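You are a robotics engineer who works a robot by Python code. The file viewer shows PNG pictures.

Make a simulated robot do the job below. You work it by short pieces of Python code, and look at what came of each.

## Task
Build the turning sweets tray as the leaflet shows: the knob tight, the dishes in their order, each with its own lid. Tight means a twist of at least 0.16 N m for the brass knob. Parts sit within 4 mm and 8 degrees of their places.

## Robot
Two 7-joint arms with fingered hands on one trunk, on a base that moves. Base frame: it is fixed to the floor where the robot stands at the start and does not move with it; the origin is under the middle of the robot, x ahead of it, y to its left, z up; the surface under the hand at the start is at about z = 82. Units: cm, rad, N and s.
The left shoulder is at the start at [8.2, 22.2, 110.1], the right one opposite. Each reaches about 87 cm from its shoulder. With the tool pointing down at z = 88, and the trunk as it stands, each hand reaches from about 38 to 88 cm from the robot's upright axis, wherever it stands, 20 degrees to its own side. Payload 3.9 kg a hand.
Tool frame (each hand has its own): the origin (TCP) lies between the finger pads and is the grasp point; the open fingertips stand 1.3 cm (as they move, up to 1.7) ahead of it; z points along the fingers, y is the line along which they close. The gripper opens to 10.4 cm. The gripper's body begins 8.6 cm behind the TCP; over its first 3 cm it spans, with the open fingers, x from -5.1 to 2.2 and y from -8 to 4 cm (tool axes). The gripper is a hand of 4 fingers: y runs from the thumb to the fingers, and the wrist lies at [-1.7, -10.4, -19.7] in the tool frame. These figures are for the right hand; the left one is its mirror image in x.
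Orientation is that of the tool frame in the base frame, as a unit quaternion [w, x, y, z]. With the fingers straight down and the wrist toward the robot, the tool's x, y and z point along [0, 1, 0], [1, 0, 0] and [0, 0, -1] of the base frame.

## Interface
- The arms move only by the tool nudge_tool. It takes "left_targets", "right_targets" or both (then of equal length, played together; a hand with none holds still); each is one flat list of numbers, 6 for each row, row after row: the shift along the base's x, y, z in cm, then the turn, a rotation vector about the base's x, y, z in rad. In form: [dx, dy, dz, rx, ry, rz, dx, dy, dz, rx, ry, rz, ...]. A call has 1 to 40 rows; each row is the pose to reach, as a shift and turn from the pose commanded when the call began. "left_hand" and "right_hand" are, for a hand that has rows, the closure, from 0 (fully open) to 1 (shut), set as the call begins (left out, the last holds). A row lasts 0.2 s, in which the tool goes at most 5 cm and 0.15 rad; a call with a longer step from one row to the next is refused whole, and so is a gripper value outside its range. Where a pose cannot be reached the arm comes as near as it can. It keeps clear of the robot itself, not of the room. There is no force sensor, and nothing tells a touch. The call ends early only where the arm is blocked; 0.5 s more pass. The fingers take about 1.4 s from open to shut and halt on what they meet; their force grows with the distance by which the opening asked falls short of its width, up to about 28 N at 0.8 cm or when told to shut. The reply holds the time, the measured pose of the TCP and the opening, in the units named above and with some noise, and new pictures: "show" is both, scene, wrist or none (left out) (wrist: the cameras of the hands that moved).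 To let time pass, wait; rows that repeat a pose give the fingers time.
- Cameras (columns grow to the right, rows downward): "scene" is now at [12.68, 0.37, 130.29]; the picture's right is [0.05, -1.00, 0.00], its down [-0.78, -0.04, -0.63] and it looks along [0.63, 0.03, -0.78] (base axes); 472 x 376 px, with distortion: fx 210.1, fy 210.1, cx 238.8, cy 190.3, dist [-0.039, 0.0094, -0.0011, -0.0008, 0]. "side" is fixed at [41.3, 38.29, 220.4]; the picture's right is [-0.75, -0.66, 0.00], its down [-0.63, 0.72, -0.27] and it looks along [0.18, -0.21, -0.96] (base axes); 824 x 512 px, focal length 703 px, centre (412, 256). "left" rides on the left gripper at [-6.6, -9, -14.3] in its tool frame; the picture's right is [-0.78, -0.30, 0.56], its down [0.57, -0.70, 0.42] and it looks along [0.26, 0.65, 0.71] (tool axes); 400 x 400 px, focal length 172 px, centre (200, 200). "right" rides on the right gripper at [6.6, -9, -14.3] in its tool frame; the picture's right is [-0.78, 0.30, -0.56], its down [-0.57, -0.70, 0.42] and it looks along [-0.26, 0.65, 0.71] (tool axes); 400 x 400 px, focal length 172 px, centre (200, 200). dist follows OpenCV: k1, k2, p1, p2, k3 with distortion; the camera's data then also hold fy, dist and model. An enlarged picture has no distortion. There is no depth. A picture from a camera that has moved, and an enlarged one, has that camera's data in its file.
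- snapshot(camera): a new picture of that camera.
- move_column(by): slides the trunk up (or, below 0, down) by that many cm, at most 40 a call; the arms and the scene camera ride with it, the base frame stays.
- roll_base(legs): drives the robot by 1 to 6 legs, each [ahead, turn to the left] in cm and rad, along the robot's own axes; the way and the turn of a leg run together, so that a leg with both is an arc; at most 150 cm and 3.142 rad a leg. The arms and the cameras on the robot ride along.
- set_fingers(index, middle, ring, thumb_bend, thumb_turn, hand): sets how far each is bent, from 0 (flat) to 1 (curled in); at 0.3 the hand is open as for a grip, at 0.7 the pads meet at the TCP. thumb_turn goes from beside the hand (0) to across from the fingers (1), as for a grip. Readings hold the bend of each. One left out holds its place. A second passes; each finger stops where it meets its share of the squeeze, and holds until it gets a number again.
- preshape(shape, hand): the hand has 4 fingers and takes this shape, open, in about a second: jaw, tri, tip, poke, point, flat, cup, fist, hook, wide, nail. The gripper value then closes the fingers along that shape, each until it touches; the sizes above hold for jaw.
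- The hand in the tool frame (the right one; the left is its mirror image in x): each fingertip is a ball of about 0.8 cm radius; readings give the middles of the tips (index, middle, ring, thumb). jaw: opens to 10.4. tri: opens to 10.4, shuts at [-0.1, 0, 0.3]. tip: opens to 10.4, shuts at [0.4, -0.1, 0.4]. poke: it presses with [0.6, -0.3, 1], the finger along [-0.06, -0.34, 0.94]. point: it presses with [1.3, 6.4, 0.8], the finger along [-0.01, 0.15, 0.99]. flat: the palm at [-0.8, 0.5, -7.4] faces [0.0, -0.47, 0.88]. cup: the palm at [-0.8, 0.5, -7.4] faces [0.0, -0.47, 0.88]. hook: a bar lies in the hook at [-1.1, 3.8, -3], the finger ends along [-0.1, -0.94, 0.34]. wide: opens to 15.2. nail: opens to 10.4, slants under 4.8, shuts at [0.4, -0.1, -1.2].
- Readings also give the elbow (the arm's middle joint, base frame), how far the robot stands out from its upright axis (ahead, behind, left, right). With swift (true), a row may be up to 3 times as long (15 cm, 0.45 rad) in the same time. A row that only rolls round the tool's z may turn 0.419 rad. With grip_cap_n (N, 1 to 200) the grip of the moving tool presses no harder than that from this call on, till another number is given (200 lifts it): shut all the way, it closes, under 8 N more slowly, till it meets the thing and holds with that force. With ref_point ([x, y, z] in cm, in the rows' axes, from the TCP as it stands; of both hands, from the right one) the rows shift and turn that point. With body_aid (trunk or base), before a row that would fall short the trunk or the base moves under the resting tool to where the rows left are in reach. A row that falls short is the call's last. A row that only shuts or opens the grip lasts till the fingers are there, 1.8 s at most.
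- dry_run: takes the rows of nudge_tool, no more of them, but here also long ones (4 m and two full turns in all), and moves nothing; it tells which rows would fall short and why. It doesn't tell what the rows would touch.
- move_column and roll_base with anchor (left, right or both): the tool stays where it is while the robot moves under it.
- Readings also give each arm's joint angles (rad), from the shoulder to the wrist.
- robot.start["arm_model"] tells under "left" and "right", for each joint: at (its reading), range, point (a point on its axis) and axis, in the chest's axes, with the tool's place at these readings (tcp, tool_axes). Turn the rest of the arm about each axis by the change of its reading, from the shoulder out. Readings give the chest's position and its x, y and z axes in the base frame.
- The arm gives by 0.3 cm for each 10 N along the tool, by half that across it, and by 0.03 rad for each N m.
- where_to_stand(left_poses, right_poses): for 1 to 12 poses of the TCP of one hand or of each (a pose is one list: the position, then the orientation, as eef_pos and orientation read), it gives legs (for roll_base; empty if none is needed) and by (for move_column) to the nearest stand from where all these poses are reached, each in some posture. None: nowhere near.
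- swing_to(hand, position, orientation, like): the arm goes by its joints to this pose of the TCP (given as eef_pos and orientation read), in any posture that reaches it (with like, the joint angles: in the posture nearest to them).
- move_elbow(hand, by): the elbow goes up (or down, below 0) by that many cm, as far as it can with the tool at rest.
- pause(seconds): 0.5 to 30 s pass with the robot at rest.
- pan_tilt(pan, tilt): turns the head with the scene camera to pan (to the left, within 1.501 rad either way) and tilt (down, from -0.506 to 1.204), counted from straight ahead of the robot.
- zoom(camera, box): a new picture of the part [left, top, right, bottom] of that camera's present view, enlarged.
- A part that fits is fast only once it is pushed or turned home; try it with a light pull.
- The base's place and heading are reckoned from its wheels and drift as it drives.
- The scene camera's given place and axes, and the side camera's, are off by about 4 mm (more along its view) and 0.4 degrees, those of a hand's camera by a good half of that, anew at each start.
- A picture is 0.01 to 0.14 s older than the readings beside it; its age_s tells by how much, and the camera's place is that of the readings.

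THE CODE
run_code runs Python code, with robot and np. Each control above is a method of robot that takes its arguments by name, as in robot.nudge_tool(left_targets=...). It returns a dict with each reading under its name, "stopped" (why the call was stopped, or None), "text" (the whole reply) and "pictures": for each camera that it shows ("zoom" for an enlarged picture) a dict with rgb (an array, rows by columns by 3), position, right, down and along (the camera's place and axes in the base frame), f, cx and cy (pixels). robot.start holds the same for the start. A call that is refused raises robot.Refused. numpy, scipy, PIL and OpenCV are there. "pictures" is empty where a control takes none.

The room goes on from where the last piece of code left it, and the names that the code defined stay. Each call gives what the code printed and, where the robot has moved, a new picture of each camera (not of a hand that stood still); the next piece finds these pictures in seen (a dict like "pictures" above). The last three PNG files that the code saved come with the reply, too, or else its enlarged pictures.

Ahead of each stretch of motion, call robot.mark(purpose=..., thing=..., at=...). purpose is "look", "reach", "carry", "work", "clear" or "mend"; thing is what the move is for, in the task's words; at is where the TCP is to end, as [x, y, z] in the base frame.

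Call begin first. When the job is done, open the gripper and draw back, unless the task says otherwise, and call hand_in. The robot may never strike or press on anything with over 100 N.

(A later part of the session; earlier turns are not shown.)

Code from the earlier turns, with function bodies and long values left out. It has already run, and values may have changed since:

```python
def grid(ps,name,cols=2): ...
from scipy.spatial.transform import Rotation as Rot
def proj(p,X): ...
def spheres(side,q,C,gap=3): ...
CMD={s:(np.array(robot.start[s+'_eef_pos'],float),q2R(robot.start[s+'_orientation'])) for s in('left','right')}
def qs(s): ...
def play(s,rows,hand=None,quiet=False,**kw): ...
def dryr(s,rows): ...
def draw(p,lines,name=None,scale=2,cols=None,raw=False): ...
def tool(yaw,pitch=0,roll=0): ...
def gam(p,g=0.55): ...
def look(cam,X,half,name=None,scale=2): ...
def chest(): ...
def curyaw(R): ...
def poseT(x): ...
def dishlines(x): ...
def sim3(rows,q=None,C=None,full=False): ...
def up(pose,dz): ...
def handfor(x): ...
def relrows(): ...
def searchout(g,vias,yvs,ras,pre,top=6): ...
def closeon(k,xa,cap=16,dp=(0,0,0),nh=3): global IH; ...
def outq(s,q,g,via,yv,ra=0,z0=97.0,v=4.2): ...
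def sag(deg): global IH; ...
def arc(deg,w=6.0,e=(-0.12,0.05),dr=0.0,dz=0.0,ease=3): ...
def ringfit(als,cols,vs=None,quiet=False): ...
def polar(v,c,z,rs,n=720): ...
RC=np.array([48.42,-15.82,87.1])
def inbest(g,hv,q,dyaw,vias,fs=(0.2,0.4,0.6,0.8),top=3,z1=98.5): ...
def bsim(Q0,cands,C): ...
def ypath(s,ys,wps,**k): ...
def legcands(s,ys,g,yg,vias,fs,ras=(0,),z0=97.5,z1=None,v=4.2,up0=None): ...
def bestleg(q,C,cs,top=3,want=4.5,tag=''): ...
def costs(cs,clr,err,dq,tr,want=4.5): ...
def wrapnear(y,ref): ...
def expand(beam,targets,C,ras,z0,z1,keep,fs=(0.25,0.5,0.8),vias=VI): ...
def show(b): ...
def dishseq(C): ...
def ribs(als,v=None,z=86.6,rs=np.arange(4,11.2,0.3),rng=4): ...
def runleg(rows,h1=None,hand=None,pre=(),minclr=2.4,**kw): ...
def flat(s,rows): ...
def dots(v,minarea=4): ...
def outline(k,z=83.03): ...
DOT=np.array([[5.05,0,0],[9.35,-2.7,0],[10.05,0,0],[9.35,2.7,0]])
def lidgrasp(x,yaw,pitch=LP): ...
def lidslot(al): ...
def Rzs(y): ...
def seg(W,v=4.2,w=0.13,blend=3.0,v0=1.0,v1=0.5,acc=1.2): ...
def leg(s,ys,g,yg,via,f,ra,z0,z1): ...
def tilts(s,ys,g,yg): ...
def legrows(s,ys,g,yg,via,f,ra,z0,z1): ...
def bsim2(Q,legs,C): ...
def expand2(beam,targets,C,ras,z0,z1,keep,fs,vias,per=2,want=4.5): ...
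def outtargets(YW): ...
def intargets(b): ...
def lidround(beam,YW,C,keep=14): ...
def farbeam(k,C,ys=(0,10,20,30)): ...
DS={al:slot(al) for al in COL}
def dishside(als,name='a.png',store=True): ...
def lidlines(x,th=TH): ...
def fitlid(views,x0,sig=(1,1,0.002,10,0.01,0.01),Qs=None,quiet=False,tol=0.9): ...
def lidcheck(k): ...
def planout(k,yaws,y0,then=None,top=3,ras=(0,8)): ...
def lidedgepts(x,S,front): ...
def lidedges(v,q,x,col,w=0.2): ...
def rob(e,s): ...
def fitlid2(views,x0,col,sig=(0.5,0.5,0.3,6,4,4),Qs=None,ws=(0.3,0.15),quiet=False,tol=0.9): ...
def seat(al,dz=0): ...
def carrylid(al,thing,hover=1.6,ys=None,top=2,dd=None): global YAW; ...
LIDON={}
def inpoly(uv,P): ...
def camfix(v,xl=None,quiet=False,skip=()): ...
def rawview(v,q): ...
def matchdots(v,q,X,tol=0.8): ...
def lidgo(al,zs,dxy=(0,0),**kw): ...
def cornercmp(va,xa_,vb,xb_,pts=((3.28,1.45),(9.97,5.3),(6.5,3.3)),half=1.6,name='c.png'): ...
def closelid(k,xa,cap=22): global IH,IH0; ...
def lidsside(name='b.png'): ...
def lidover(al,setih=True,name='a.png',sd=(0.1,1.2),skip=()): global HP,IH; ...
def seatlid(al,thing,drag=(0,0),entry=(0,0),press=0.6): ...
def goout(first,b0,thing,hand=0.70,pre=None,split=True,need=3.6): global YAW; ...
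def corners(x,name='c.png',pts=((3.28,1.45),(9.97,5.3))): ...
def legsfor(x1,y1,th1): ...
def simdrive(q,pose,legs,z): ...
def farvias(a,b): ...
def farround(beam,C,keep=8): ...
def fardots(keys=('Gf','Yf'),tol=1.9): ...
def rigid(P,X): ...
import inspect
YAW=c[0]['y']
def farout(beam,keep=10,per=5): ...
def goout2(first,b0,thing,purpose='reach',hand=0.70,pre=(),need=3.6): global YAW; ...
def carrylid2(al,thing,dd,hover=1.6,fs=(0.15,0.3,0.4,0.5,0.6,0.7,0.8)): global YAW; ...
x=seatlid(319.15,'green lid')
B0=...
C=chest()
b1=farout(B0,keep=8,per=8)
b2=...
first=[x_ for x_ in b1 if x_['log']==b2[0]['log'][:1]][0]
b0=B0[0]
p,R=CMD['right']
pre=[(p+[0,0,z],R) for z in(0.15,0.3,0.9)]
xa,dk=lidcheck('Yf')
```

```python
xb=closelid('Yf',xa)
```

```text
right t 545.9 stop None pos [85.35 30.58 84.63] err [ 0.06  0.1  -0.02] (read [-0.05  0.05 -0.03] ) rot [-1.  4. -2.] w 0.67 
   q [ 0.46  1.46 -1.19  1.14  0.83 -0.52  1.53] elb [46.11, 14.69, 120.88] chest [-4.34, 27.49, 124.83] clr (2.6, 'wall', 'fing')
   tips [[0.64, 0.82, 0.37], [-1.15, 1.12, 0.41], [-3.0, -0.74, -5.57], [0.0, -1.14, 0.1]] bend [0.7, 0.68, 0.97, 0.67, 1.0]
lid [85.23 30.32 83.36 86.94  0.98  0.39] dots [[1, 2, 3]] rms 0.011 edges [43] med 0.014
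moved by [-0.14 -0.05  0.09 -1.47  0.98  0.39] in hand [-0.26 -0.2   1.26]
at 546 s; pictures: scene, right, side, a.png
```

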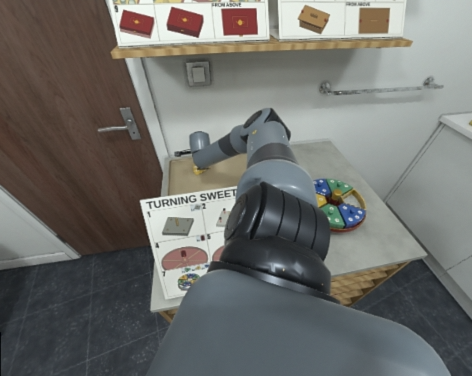

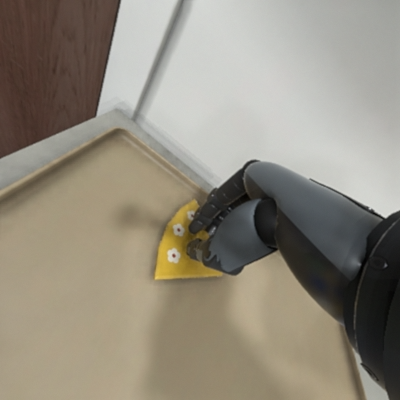

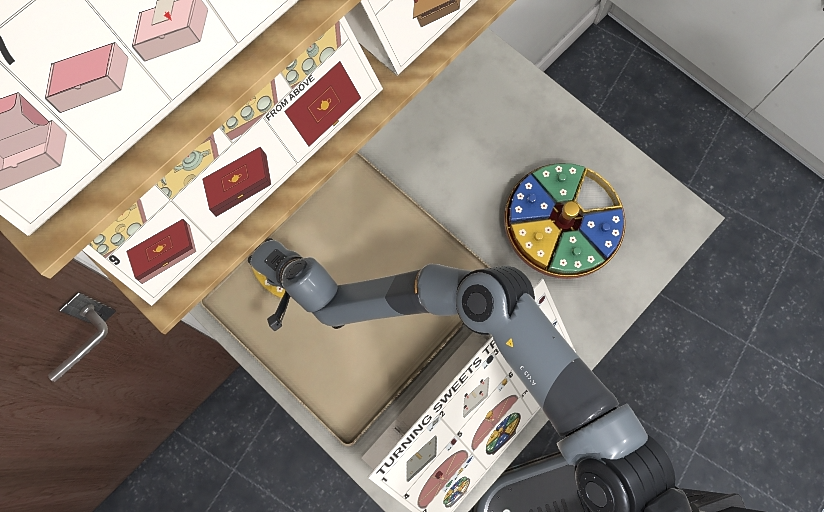

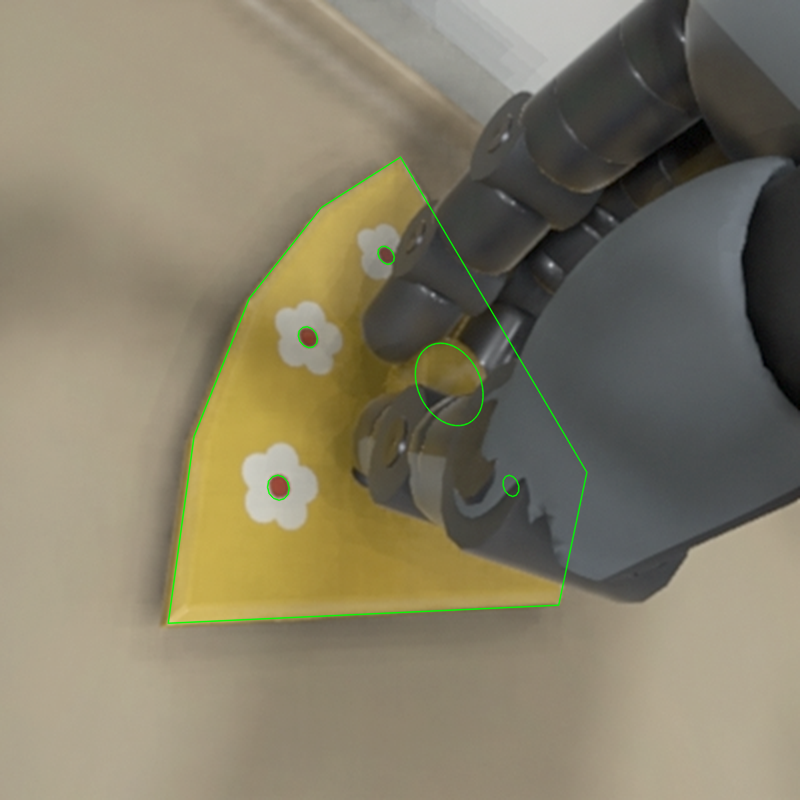

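```python
carrylid2(259.15,'yellow lid',171)
x=lidover(259.15)
```

```text
cost 1.9
    259.15 173 ((72, 4, 97), 0.5, 0) 30 clr 7.6 err 0.07 dq 0.19
cost 21.7
    259.15 173 ((79, 10, 96), 0.15, 0) 32 clr 7.5 err 0.53 dq 0.27
cost 22.3
    259.15 173 ((72, 4, 97), 0.6, 0) 30 clr 6.4 err 0.54 dq 0.48
31 {'clr': 6.9, 'k': 0, 'what': ('wall', 'fing'), 'err': 0.06, 'dq': 0.19, 'elb': [40.0, 1.0, 126.0]} [-0.51  1.64 -1.85  0.7   0.26  1.6  -0.92] every row is in reach right fingertips a
right t 552.7 stop None pos [ 46.64 -23.65  92.15] err [-0.2   0.04  0.06] (read [-0.06  0.07  0.05] ) rot [ 0. -2. -5.] w 0.39 
   q [-0.62  1.63 -1.67  0.69  0.19  1.59 -0.89] elb [38.81, 1.17, 125.95] chest [-4.45, 27.47, 125.24] clr (12.3, 'leaf', 'elb')
   tips [[0.7, 0.74, 0.41], [-1.18, 1.09, 0.54], [-3.02, -0.4, -6.45], [0.0, -1.14, 0.1]] bend [0.7, 0.67, 1.0, 0.66, 1.0]
camfix edges 8 med 0.025 dots 4 rms 0.184 shift [-0.03  0.12 -0.13] vs cmd [-0.22  0.16 -0.07]
hand dots [2, 3] 0.017 | side dots [] 0.000 hand shift [0. 0. 0.] slip in hand [-0.03  0.05  0.03  0.6  -0.44  1.16] 
LID MINUS SEAT [-0.25  0.2   1.51 -1.52  0.28 -0.74]
at 553 s; pictures: scene, right, side, a.png
```

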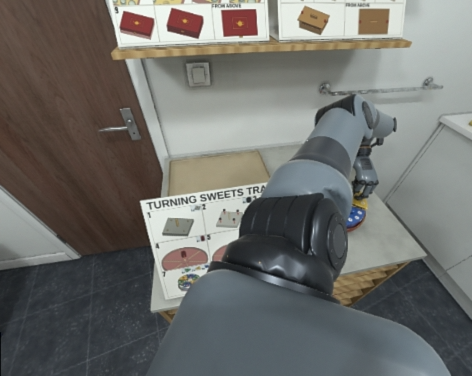

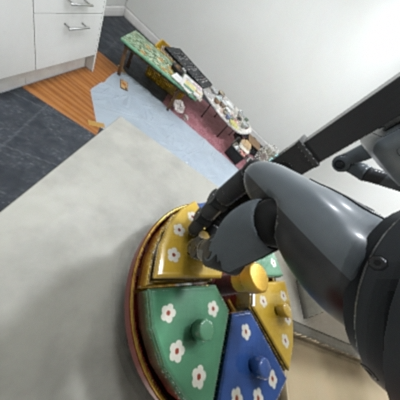

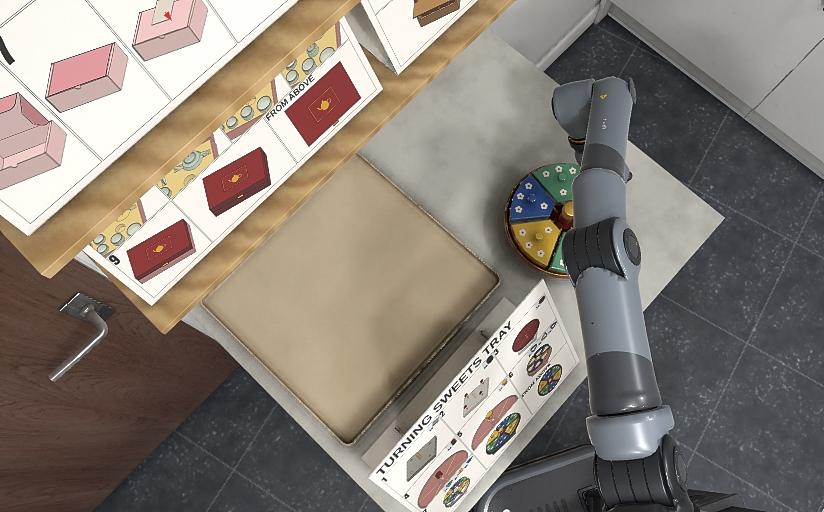

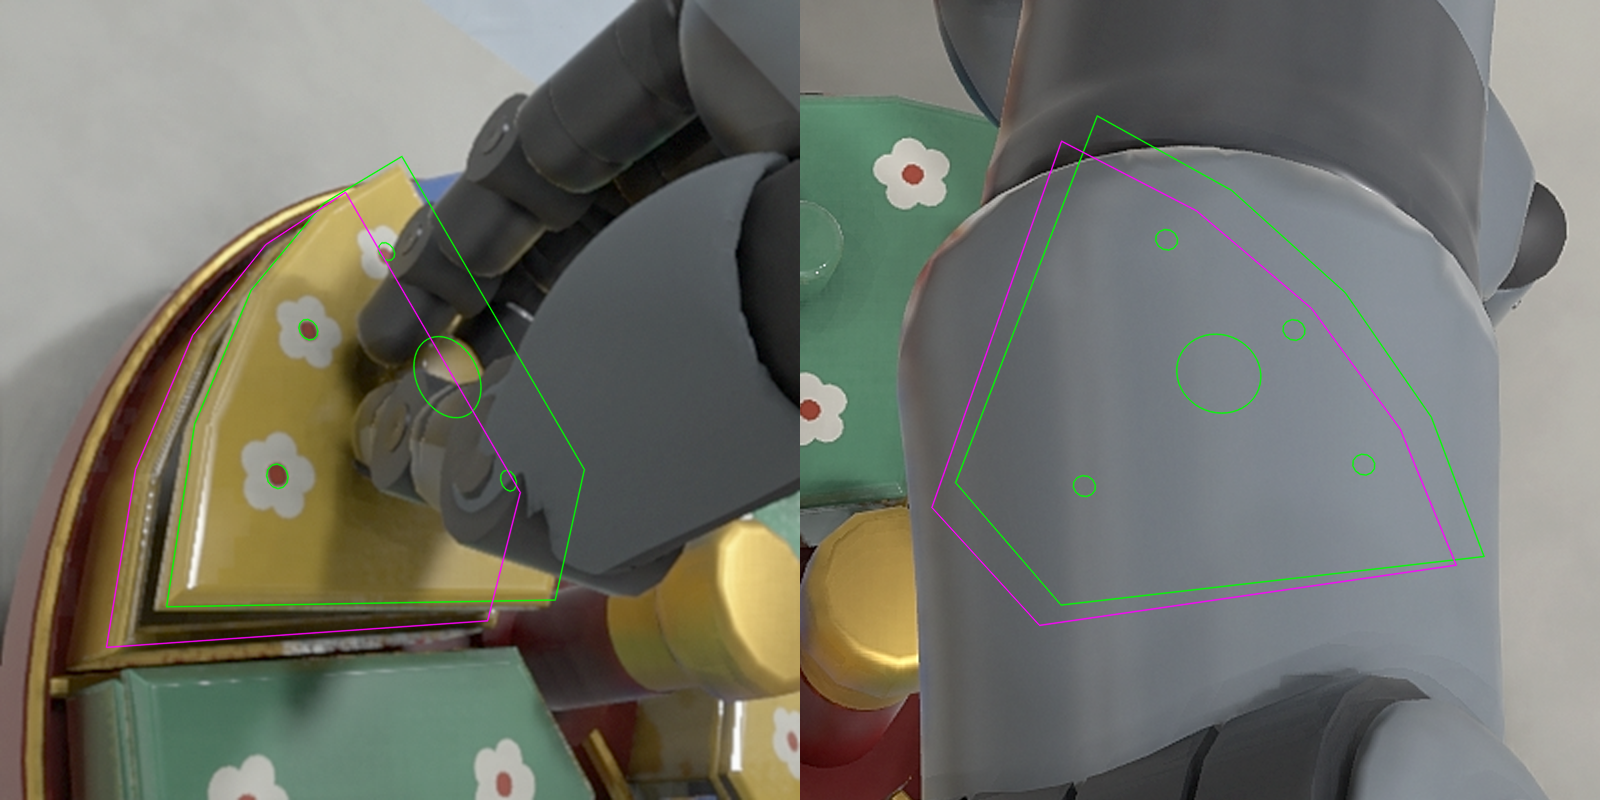

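```python
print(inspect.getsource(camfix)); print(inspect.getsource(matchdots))
vw=look('right',np.r_[(x[:2]+RC[:2])/2,89],13); qw,p,R=camfix(vw,x)
L=sum([lidlines(LIDON[al]) for al in LIDON],[])+dishlines(DS[259.15])[:1]
draw(rawview(gam(vw,.7),qw),L,'a.png',scale=3,raw=True)
for al in LIDON:
    Xd=poseT(LIDON[al])[0](DOT); I,U,sc=matchdots(vw,qw,Xd,0.8)
    if len(I): print(al,I,((proj(qw,Xd[I])-U)/sc[:,None]).round(2).tolist())
```

```text
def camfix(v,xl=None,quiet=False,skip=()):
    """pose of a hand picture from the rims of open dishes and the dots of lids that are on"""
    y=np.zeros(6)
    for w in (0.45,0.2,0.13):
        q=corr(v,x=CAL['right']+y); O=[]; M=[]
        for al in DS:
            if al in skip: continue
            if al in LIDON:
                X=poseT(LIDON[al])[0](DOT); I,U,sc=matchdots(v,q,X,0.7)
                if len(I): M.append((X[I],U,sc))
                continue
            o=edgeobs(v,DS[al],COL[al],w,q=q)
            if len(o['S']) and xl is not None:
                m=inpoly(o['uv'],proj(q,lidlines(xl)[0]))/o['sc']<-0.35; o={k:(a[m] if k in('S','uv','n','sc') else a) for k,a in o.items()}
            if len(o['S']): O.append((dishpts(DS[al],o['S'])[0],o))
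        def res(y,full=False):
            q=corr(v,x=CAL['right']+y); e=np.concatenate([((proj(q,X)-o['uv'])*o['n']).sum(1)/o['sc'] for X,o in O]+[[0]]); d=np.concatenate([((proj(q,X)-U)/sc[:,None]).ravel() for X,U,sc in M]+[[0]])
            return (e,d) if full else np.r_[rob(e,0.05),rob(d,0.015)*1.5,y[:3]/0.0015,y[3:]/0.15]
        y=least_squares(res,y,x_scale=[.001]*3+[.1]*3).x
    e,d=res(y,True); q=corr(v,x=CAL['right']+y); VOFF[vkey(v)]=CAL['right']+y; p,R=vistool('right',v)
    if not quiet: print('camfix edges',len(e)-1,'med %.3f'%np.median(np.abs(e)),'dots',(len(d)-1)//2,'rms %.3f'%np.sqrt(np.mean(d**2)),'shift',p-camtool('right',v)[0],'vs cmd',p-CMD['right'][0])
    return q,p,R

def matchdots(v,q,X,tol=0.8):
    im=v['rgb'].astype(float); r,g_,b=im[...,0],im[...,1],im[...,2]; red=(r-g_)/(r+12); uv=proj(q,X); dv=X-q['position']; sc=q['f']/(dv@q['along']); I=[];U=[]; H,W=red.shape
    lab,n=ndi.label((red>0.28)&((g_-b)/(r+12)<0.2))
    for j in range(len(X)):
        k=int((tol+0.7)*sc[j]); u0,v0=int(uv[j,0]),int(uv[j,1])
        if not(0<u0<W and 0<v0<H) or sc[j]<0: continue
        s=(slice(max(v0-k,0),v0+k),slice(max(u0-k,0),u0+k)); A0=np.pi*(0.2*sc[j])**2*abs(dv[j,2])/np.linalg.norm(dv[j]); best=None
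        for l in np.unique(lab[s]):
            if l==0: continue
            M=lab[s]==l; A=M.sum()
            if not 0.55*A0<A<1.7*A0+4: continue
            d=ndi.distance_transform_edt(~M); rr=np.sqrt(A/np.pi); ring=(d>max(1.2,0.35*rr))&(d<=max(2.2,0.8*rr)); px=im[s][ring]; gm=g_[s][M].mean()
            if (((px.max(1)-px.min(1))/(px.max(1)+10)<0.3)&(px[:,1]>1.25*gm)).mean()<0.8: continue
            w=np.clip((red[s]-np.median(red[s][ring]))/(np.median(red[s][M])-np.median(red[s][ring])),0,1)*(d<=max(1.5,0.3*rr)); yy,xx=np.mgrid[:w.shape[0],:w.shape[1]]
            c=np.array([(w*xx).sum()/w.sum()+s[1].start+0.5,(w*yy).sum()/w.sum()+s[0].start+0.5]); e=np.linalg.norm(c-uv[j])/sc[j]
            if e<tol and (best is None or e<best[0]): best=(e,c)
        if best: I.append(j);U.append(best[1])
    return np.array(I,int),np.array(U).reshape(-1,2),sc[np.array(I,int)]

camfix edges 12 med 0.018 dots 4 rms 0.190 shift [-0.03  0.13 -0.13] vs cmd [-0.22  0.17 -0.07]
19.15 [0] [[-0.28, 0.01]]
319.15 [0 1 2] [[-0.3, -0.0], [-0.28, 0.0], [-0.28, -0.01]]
at 553 s; pictures: a.png
```

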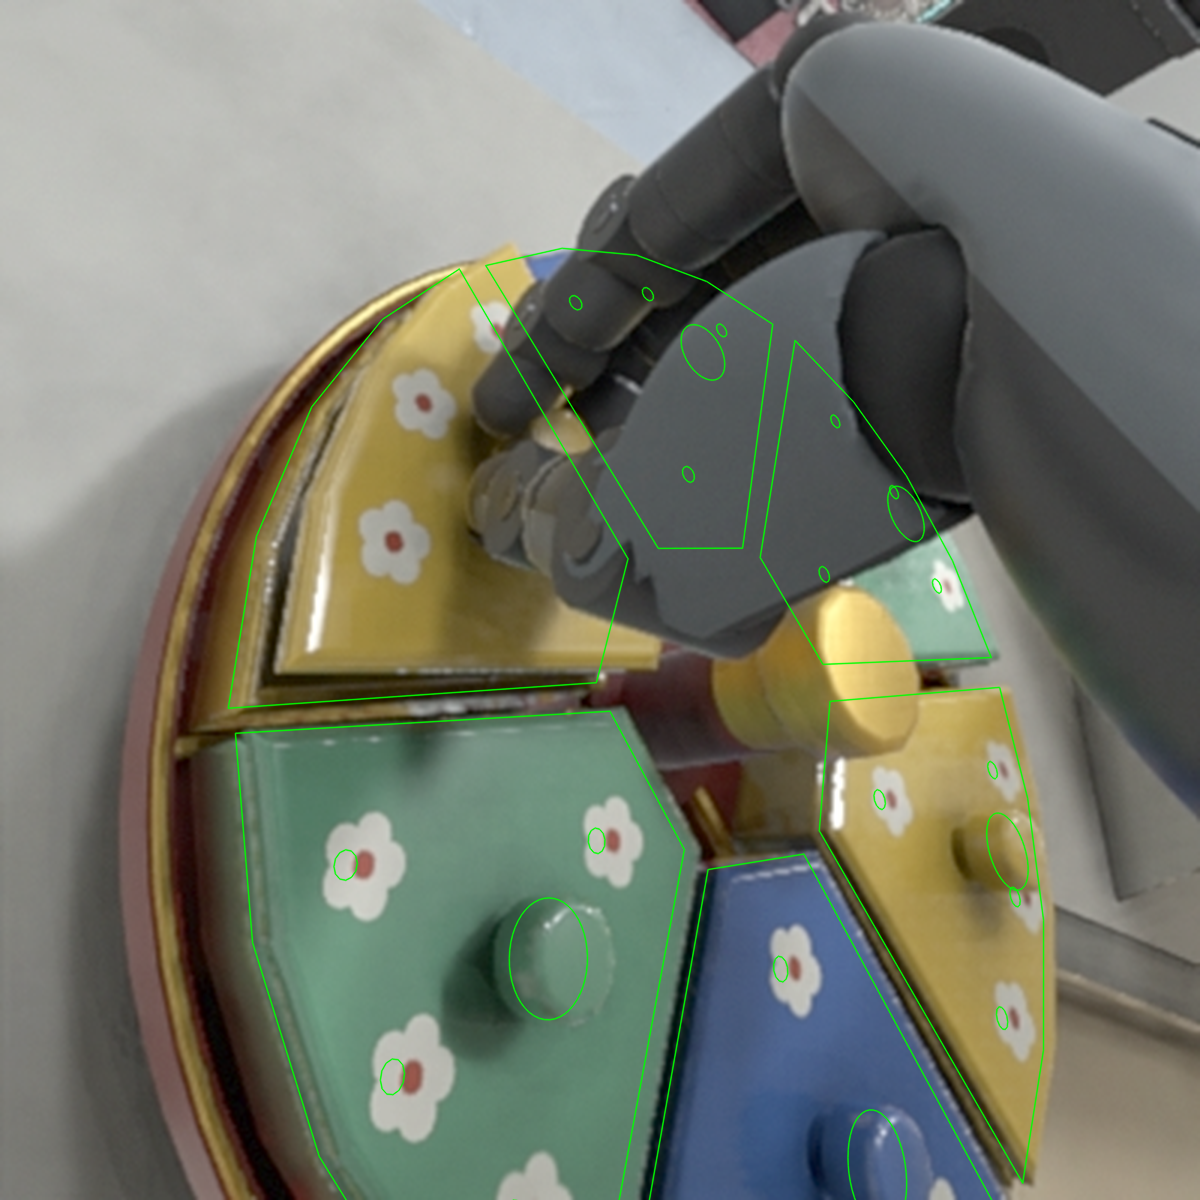

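```python
x=lidover(259.15,skip=(259.15,))
```

```text
camfix edges 0 med 0.000 dots 4 rms 0.008 shift [ 0.02 -0.12 -0.25] vs cmd [-0.18 -0.08 -0.19]
hand dots [2, 3] 0.017 | side dots [] 0.000 hand shift [0. 0. 0.] slip in hand [-0.03  0.05  0.03  0.6  -0.44  1.16] 
LID MINUS SEAT [-0.21 -0.04  1.38 -1.51  0.26 -0.75]
at 553 s; pictures: a.png
```

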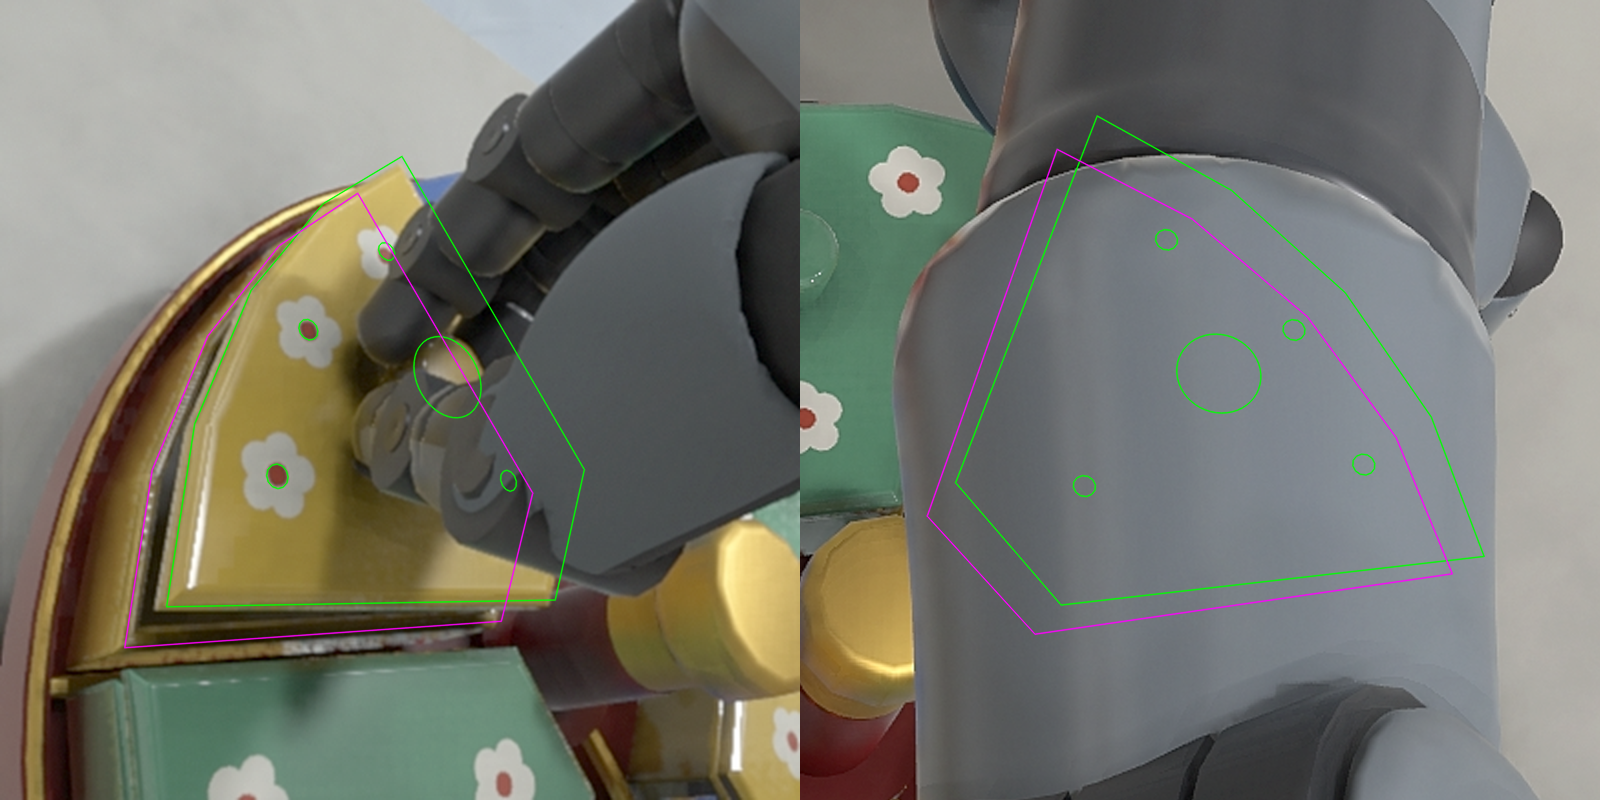

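```python
al=259.15
robot.mark(purpose='work',thing='yellow lid',at=[round(float(a),1) for a in handfor(seat(al))[0]])
rows=[handfor(seat(al,z)) for z in (1.0,0.7,0.45,0.25,0.05,-0.1,-0.25,-0.6,-0.6,-0.25)]; t=dryr('right',rows); assert t.startswith('every'),t; play('right',rows)
x=lidover(al,setih=False,sd=(0.2,1.5),skip=(al,)); d=x-lidslot(al); e=Rot.from_euler('z',-al,degrees=True).apply(np.r_[d[:2],0]); print('vs ideal: radial %.2f tangential %.2f'%(e[0],e[1])); corners(x)
```

```text
right t 555.1 stop None pos [ 46.95 -23.72  90.95] err [-0.11 -0.08  0.5 ] (read [0.03 0.13 0.45] ) rot [-4.  0.  2.] w 0.53 
   q [-0.58  1.58 -1.67  0.62  0.14  1.59 -0.88] elb [38.76, 0.77, 124.67] chest [-4.38, 27.4, 125.08] clr (11.0, 'leaf', 'elb')
   tips [[0.58, 0.61, 0.28], [-1.06, 1.0, 0.41], [-3.02, -0.4, -6.45], [0.0, -1.14, 0.1]] bend [0.71, 0.68, 1.0, 0.66, 1.0]
camfix edges 0 med 0.000 dots 4 rms 0.008 shift [-0.06 -0.03 -0.27] vs cmd [-0.17 -0.11  0.23]
hand dots [2, 3] 0.009 | side dots [] 0.000 hand shift [0. 0. 0.] slip in hand [-0.07  0.06  0.06  0.17 -0.34  1.44] 
LID MINUS SEAT [-0.02  0.01  0.13  0.13 -0.33  0.59]
vs ideal: radial -0.07 tangential -0.00
at 555 s; pictures: scene, right, side, a.png, c.png
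```

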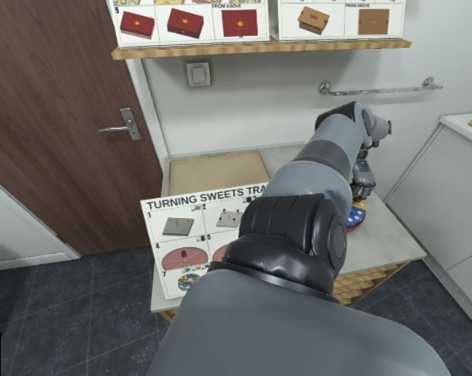

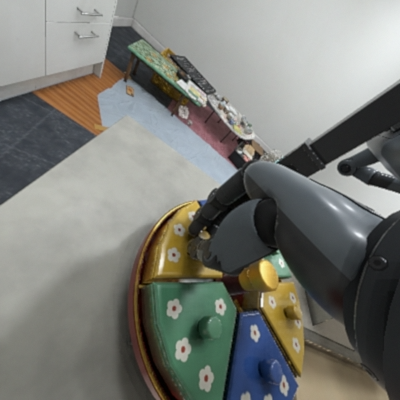

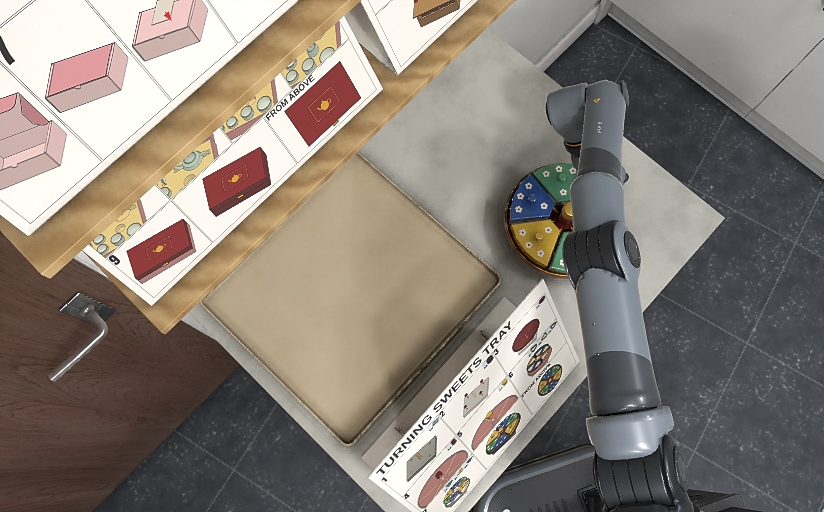

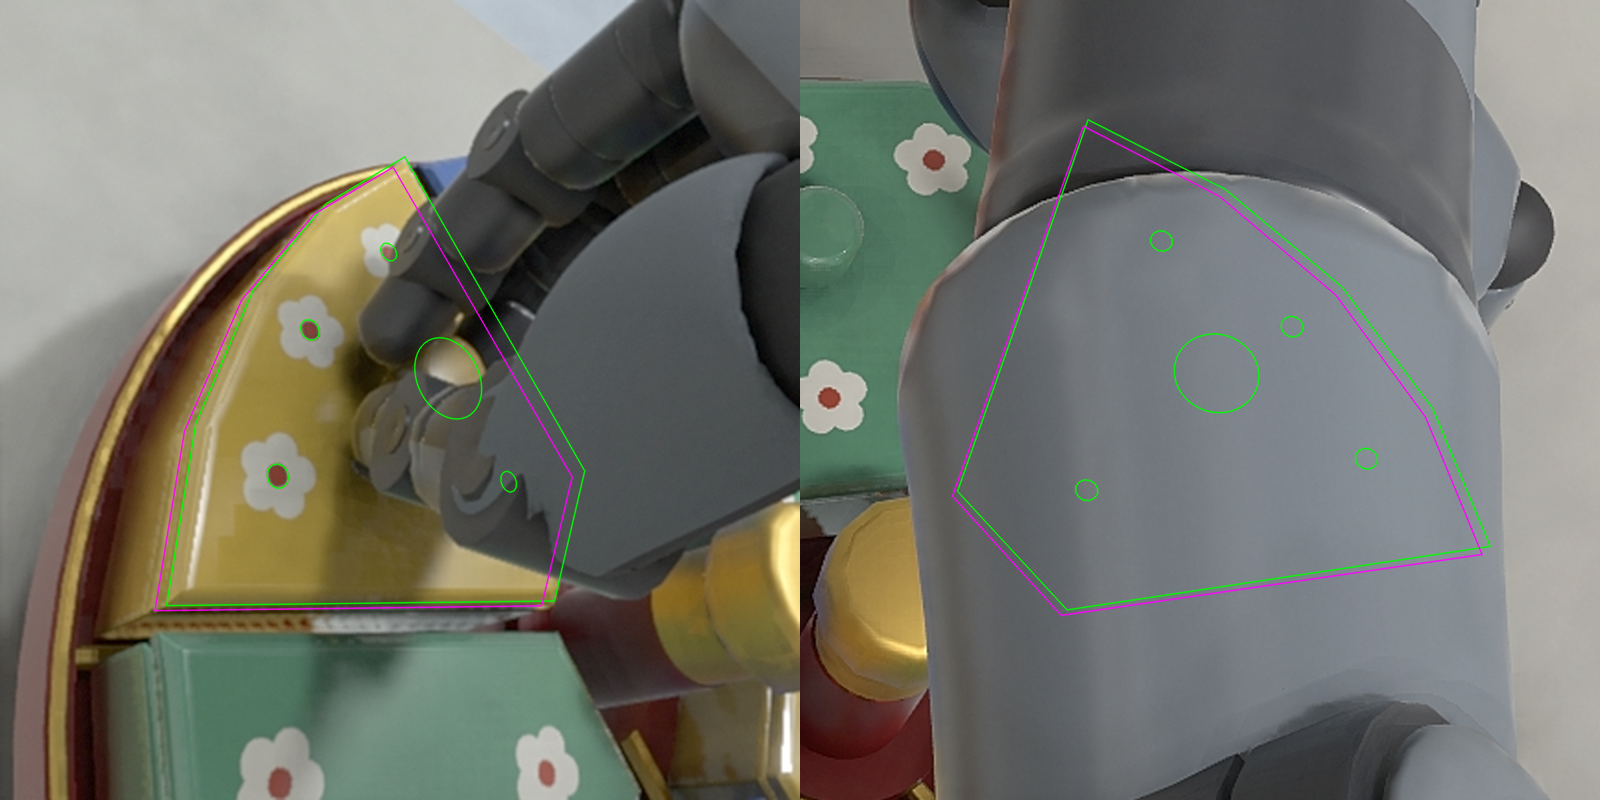

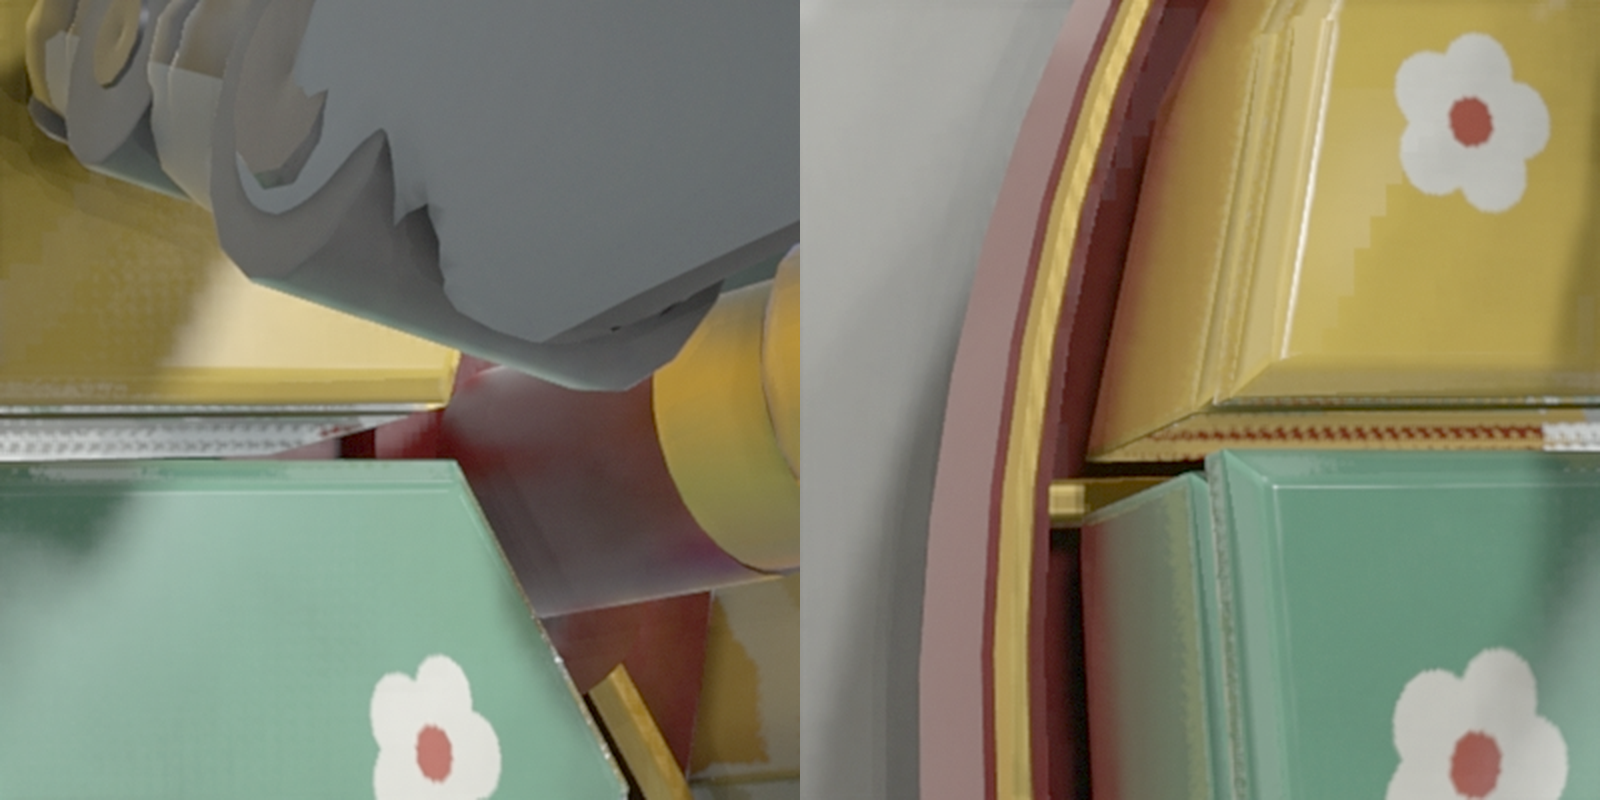

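```python
LIDON[259.15]=x.copy()
p,R=CMD['right']; y0=wrapnear(curyaw(R),YAW); print(y0)
opts=[]
for g,yg in [((30,-22,104),y0),((30,-22,104),140),((30,-22,104),110),((28,-18,105),110),((28,-18,105),80),((32,-28,104),140),((32,-28,104),110),((26,-24,105),110),((26,-24,105),80)]:
    s0=(p+[0,0,0.9],R); rows=[(p+[0,0,z],R) for z in(0.15,0.3,0.9)]+ypath(s0,y0,[(p+[0,0,7],y0,R),(g,yg,tool(yg,-4))])
    q,i=sim3(rows); print(g,round(yg),len(rows),i,q.round(2),dryr('right',rows)[:30]); opts.append((g,yg,rows))
```

```text
174.1828694671475
(30, -22, 104) 174 14 {'clr': 10.8, 'k': 0, 'what': ('leaf', 'elb'), 'err': 0.02, 'dq': 0.2, 'elb': [42.0, 10.0, 138.0]} [-0.81  2.16 -1.86  1.68  0.32  1.21 -1.4 ] every row is in reach
right fi
(30, -22, 104) 140 14 {'clr': 10.8, 'k': 0, 'what': ('leaf', 'elb'), 'err': 0.02, 'dq': 0.15, 'elb': [41.0, 5.0, 134.0]} [-0.86  1.93 -1.92  1.44  0.54  1.64 -1.06] every row is in reach
right fi
(30, -22, 104) 110 19 {'clr': 10.8, 'k': 0, 'what': ('leaf', 'elb'), 'err': 0.02, 'dq': 0.07, 'elb': [39.0, 1.0, 132.0]} [-0.89  1.77 -2.01  1.35  0.82  1.92 -0.73] every row is in reach
right fi
(28, -18, 105) 110 19 {'clr': 10.8, 'k': 0, 'what': ('leaf', 'elb'), 'err': 0.03, 'dq': 0.09, 'elb': [40.0, 4.0, 134.0]} [-0.86  1.91 -2.01  1.6   0.73  1.83 -0.8 ] every row is in reach
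right fi
(28, -18, 105) 80 24 {'clr': 10.8, 'k': 0, 'what': ('leaf', 'elb'), 'err': 0.03, 'dq': 0.07, 'elb': [39.0, 2.0, 133.0]} [-0.91  1.81 -2.02  1.65  1.01  1.99 -0.47] every row is in reach
right fi
(32, -28, 104) 140 14 {'clr': 10.8, 'k': 0, 'what': ('leaf', 'elb'), 'err': 0.03, 'dq': 0.09, 'elb': [38.0, -0.0, 130.0]} [-0.89  1.68 -2.02  1.03  0.68  1.83 -1.02] every row is in reach
right fi
(32, -28, 104) 110 19 {'clr': 10.8, 'k': 0, 'what': ('leaf', 'elb'), 'err': 9.89, 'dq': 0.27, 'elb': [35.0, -3.0, 130.0]} [-1.13  1.56 -1.75  0.97  0.89  1.99 -0.57] right hand would fall short: r
(26, -24, 105) 110 19 {'clr': 10.8, 'k': 0, 'what': ('leaf', 'elb'), 'err': 0.03, 'dq': 0.07, 'elb': [38.0, -0.0, 130.0]} [-0.91  1.67 -2.1   1.31  0.84  1.96 -0.84] every row is in reach
right fi
(26, -24, 105) 80 24 {'clr': 10.8, 'k': 0, 'what': ('leaf', 'elb'), 'err': 1.8, 'dq': 0.12, 'elb': [36.0, -2.0, 131.0]} [-1.13  1.64 -1.83  1.42  1.07  1.99 -0.42] right hand would fall short: r
at 555 s; pictures: scene, side
```

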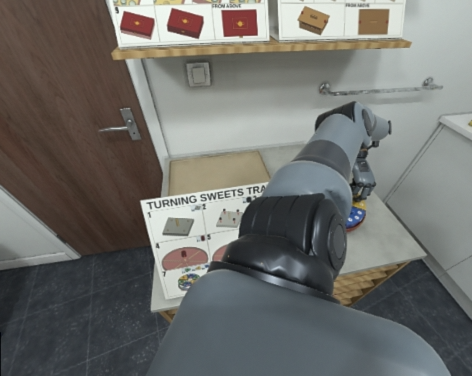

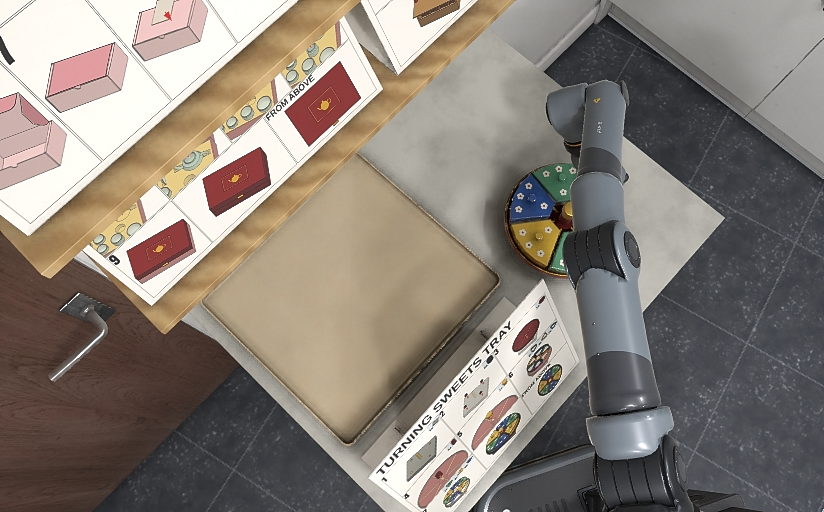

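```python
cam=np.array([41.3,38.29,220.4]); TP=np.array([[RC[0]+12*np.cos(a),RC[1]+12*np.sin(a),89.4] for a in np.linspace(0,2*np.pi,12,endpoint=False)]+[[RC[0],RC[1],89.4]])
def occ(q):
    X,r,N=spheres('right',q,chest(),3); u=TP-cam; u/=np.linalg.norm(u,axis=1,keepdims=True); w=X-cam
    d=np.linalg.norm(w[:,None]-(w@u.T)[...,None]*u[None],axis=2)-np.array(r)[:,None]; return d.min().round(1)
opts=[]
for g in [(20,-22,104),(16,-22,104),(20,-28,104),(14,-16,104),(24,-28,104)]:
  for yg in (y0,150,125):
    s0=(p+[0,0,0.9],R); rows=[(p+[0,0,z],R) for z in(0.15,0.3,0.9)]+ypath(s0,y0,[(p+[0,0,7],y0,R),(g,yg,tool(yg,-4))])
    q,i=sim3(rows); print(len(opts),g,round(yg),len(rows),i,q.round(2),'occ',occ(q)); opts.append((g,yg,rows))
```

```text
0 (20, -22, 104) 174 17 {'clr': 10.8, 'k': 0, 'what': ('leaf', 'elb'), 'err': 0.02, 'dq': 0.19, 'elb': [41.0, 9.0, 138.0]} [-0.85  2.11 -1.97  1.89  0.42  1.02 -1.65] occ -4.0
1 (20, -22, 104) 150 17 {'clr': 10.8, 'k': 0, 'what': ('leaf', 'elb'), 'err': 0.04, 'dq': 0.17, 'elb': [41.0, 5.0, 135.0]} [-0.86  1.94 -2.02  1.7   0.51  1.37 -1.39] occ -3.7
2 (20, -22, 104) 125 17 {'clr': 10.8, 'k': 0, 'what': ('leaf', 'elb'), 'err': 0.02, 'dq': 0.14, 'elb': [39.0, 1.0, 132.0]} [-0.87  1.77 -2.1   1.55  0.68  1.69 -1.15] occ -5.1
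3 (16, -22, 104) 174 18 {'clr': 10.8, 'k': 0, 'what': ('leaf', 'elb'), 'err': 0.02, 'dq': 0.19, 'elb': [41.0, 8.0, 137.0]} [-0.86  2.06 -2.02  1.95  0.49  0.96 -1.77] occ -4.0
4 (16, -22, 104) 150 18 {'clr': 10.8, 'k': 0, 'what': ('leaf', 'elb'), 'err': 0.02, 'dq': 0.17, 'elb': [40.0, 4.0, 134.0]} [-0.86  1.9  -2.07  1.75  0.55  1.32 -1.49] occ -3.6
5 (16, -22, 104) 125 18 {'clr': 10.8, 'k': 0, 'what': ('leaf', 'elb'), 'err': 0.02, 'dq': 0.15, 'elb': [38.0, 0.0, 131.0]} [-0.87  1.71 -2.16  1.59  0.7   1.66 -1.24] occ -5.1
6 (20, -28, 104) 174 17 {'clr': 10.8, 'k': 0, 'what': ('leaf', 'elb'), 'err': 0.02, 'dq': 0.16, 'elb': [40.0, 4.0, 134.0]} [-0.86  1.92 -2.02  1.63  0.51  1.13 -1.69] occ -3.5
7 (20, -28, 104) 150 17 {'clr': 10.8, 'k': 0, 'what': ('leaf', 'elb'), 'err': 0.02, 'dq': 0.13, 'elb': [38.0, 1.0, 131.0]} [-0.87  1.73 -2.11  1.41  0.61  1.51 -1.41] occ -5.2
8 (20, -28, 104) 125 17 {'clr': 10.8, 'k': 0, 'what': ('leaf', 'elb'), 'err': 0.03, 'dq': 0.11, 'elb': [35.0, -3.0, 128.0]} [-0.91  1.53 -2.19  1.21  0.82  1.86 -1.13] occ -3.4
9 (14, -16, 104) 174 19 {'clr': 10.8, 'k': 0, 'what': ('leaf', 'elb'), 'err': 0.02, 'dq': 0.21, 'elb': [41.0, 11.0, 140.0]} [-0.79  2.21 -2.08  2.19  0.42  0.83 -1.78] occ -5.2
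10 (14, -16, 104) 150 19 {'clr': 10.8, 'k': 0, 'what': ('leaf', 'elb'), 'err': 0.02, 'dq': 0.19, 'elb': [41.0, 7.0, 137.0]} [-0.86  2.05 -2.05  2.02  0.49  1.18 -1.52] occ -4.0
11 (14, -16, 104) 125 19 {'clr': 10.8, 'k': 0, 'what': ('leaf', 'elb'), 'err': 0.02, 'dq': 0.17, 'elb': [40.0, 3.0, 134.0]} [-0.86  1.87 -2.12  1.88  0.62  1.5  -1.29] occ -4.0
12 (24, -28, 104) 174 16 {'clr': 10.8, 'k': 0, 'what': ('leaf', 'elb'), 'err': 0.02, 'dq': 0.15, 'elb': [41.0, 5.0, 135.0]} [-0.86  1.94 -1.97  1.56  0.46  1.2  -1.59] occ -3.7
13 (24, -28, 104) 150 16 {'clr': 10.8, 'k': 0, 'what': ('leaf', 'elb'), 'err': 0.02, 'dq': 0.12, 'elb': [39.0, 1.0, 132.0]} [-0.87  1.76 -2.06  1.33  0.59  1.56 -1.32] occ -5.1
14 (24, -28, 104) 125 17 {'clr': 10.8, 'k': 0, 'what': ('leaf', 'elb'), 'err': 0.02, 'dq': 0.08, 'elb': [36.0, -2.0, 129.0]} [-0.92  1.56 -2.14  1.14  0.82  1.9  -1.03] occ -3.8
at 555 s; pictures: none, as the robot has not moved
```

```python
g,yg,rows=opts[0]
k=[i for i,r in enumerate(rows) if r[0][2]>96.5][0]+1; print([r[0].round(1).tolist() for r in rows],k)
robot.mark(purpose='clear',thing='yellow lid',at=[float(a) for a in g])
runleg(rows[:k],hand=0.70)
vtop=look('right',RC+[0,0,2],15); vtop2=look('right',LIDON[259.15][:3],8)
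runleg(rows[k:],hand=0.0)
lidsside()
grid([draw(gam(vtop,.75),[],scale=2),draw(gam(vtop2,.75),[],scale=2)],'a.png',2)
```

```text
[[47.1, -23.6, 90.6], [47.1, -23.6, 90.8], [47.1, -23.6, 91.4], [47.1, -23.6, 92.4], [47.1, -23.6, 94.5], [46.3, -23.6, 97.0], [43.7, -23.4, 98.3], [40.5, -23.2, 99.0], [37.3, -23.0, 99.8], [34.1, -22.9, 100.6], [30.8, -22.7, 101.4], [27.7, -22.5, 102.1], [25.1, -22.3, 102.8], [23.1, -22.2, 103.3], [21.5, -22.1, 103.6], [20.5, -22.0, 103.9], [20.0, -22.0, 104.0]] 6
6 {'clr': 10.8, 'k': 0, 'what': ('leaf', 'elb'), 'err': 0.02, 'dq': 0.12, 'elb': [40.0, 3.0, 130.0]} [-0.67  1.79 -1.67  0.86  0.18  1.58 -0.97] every row is in reach right fingertips a
right t 556.9 stop None pos [ 46.15 -23.69  96.9 ] err [-0.12 -0.09 -0.05] (read [ 0.05 -0.04  0.02] ) rot [-0. -1.  1.] w 3.38 
   q [-0.68  1.78 -1.66  0.85  0.18  1.58 -0.97] elb [40.11, 3.0, 130.03] chest [-4.27, 27.29, 125.09] clr (15.5, 'shelf', 'wrist')
   tips [[0.9, 2.27, 0.28], [-1.11, 2.26, 0.37], [-3.07, -0.67, -5.39], [0.01, -2.48, 0.21]] bend [0.58, 0.58, 0.95, 0.56, 1.0]
11 {'clr': 16.4, 'k': 0, 'what': ('shelf', 'wrist'), 'err': 0.02, 'dq': 0.2, 'elb': [42.0, 9.0, 138.0]} [-0.86  2.11 -1.96  1.9   0.43  1.02 -1.66] every row is in reach right fingertips a
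right t 559.5 stop None pos [ 19.92 -22.   104.2 ] err [-0.08 -0.    0.2 ] (read [0.16 0.03 0.12] ) rot [3. 4. 4.] w 9.49 
   q [-0.85  2.11 -1.97  1.89  0.42  1.03 -1.65] elb [41.04, 9.02, 137.67] chest [-4.28, 27.31, 125.1] clr (22.9, 'leaf', 'up')
   tips [[1.2, 5.66, 0.29], [-1.07, 5.98, 0.43], [-3.07, -0.67, -5.39], [0.07, -5.98, 0.05]] bend [0.32, 0.3, 0.95, 0.37, 0.97]
lid 19.15 dots 4 vs ideal: radial -0.11 tangential -0.21 turn -1.9 vs dish [ 0.03 -0.12]
lid 259.15 dots 4 vs ideal: radial -0.14 tangential -0.01 turn 0.2 vs dish [-0.01  0.08]
lid 319.15 dots 4 vs ideal: radial -0.17 tangential -0.19 turn -1.0 vs dish [-0.16 -0.01]
at 561 s; pictures: scene, right, side, b.png, a.png
```

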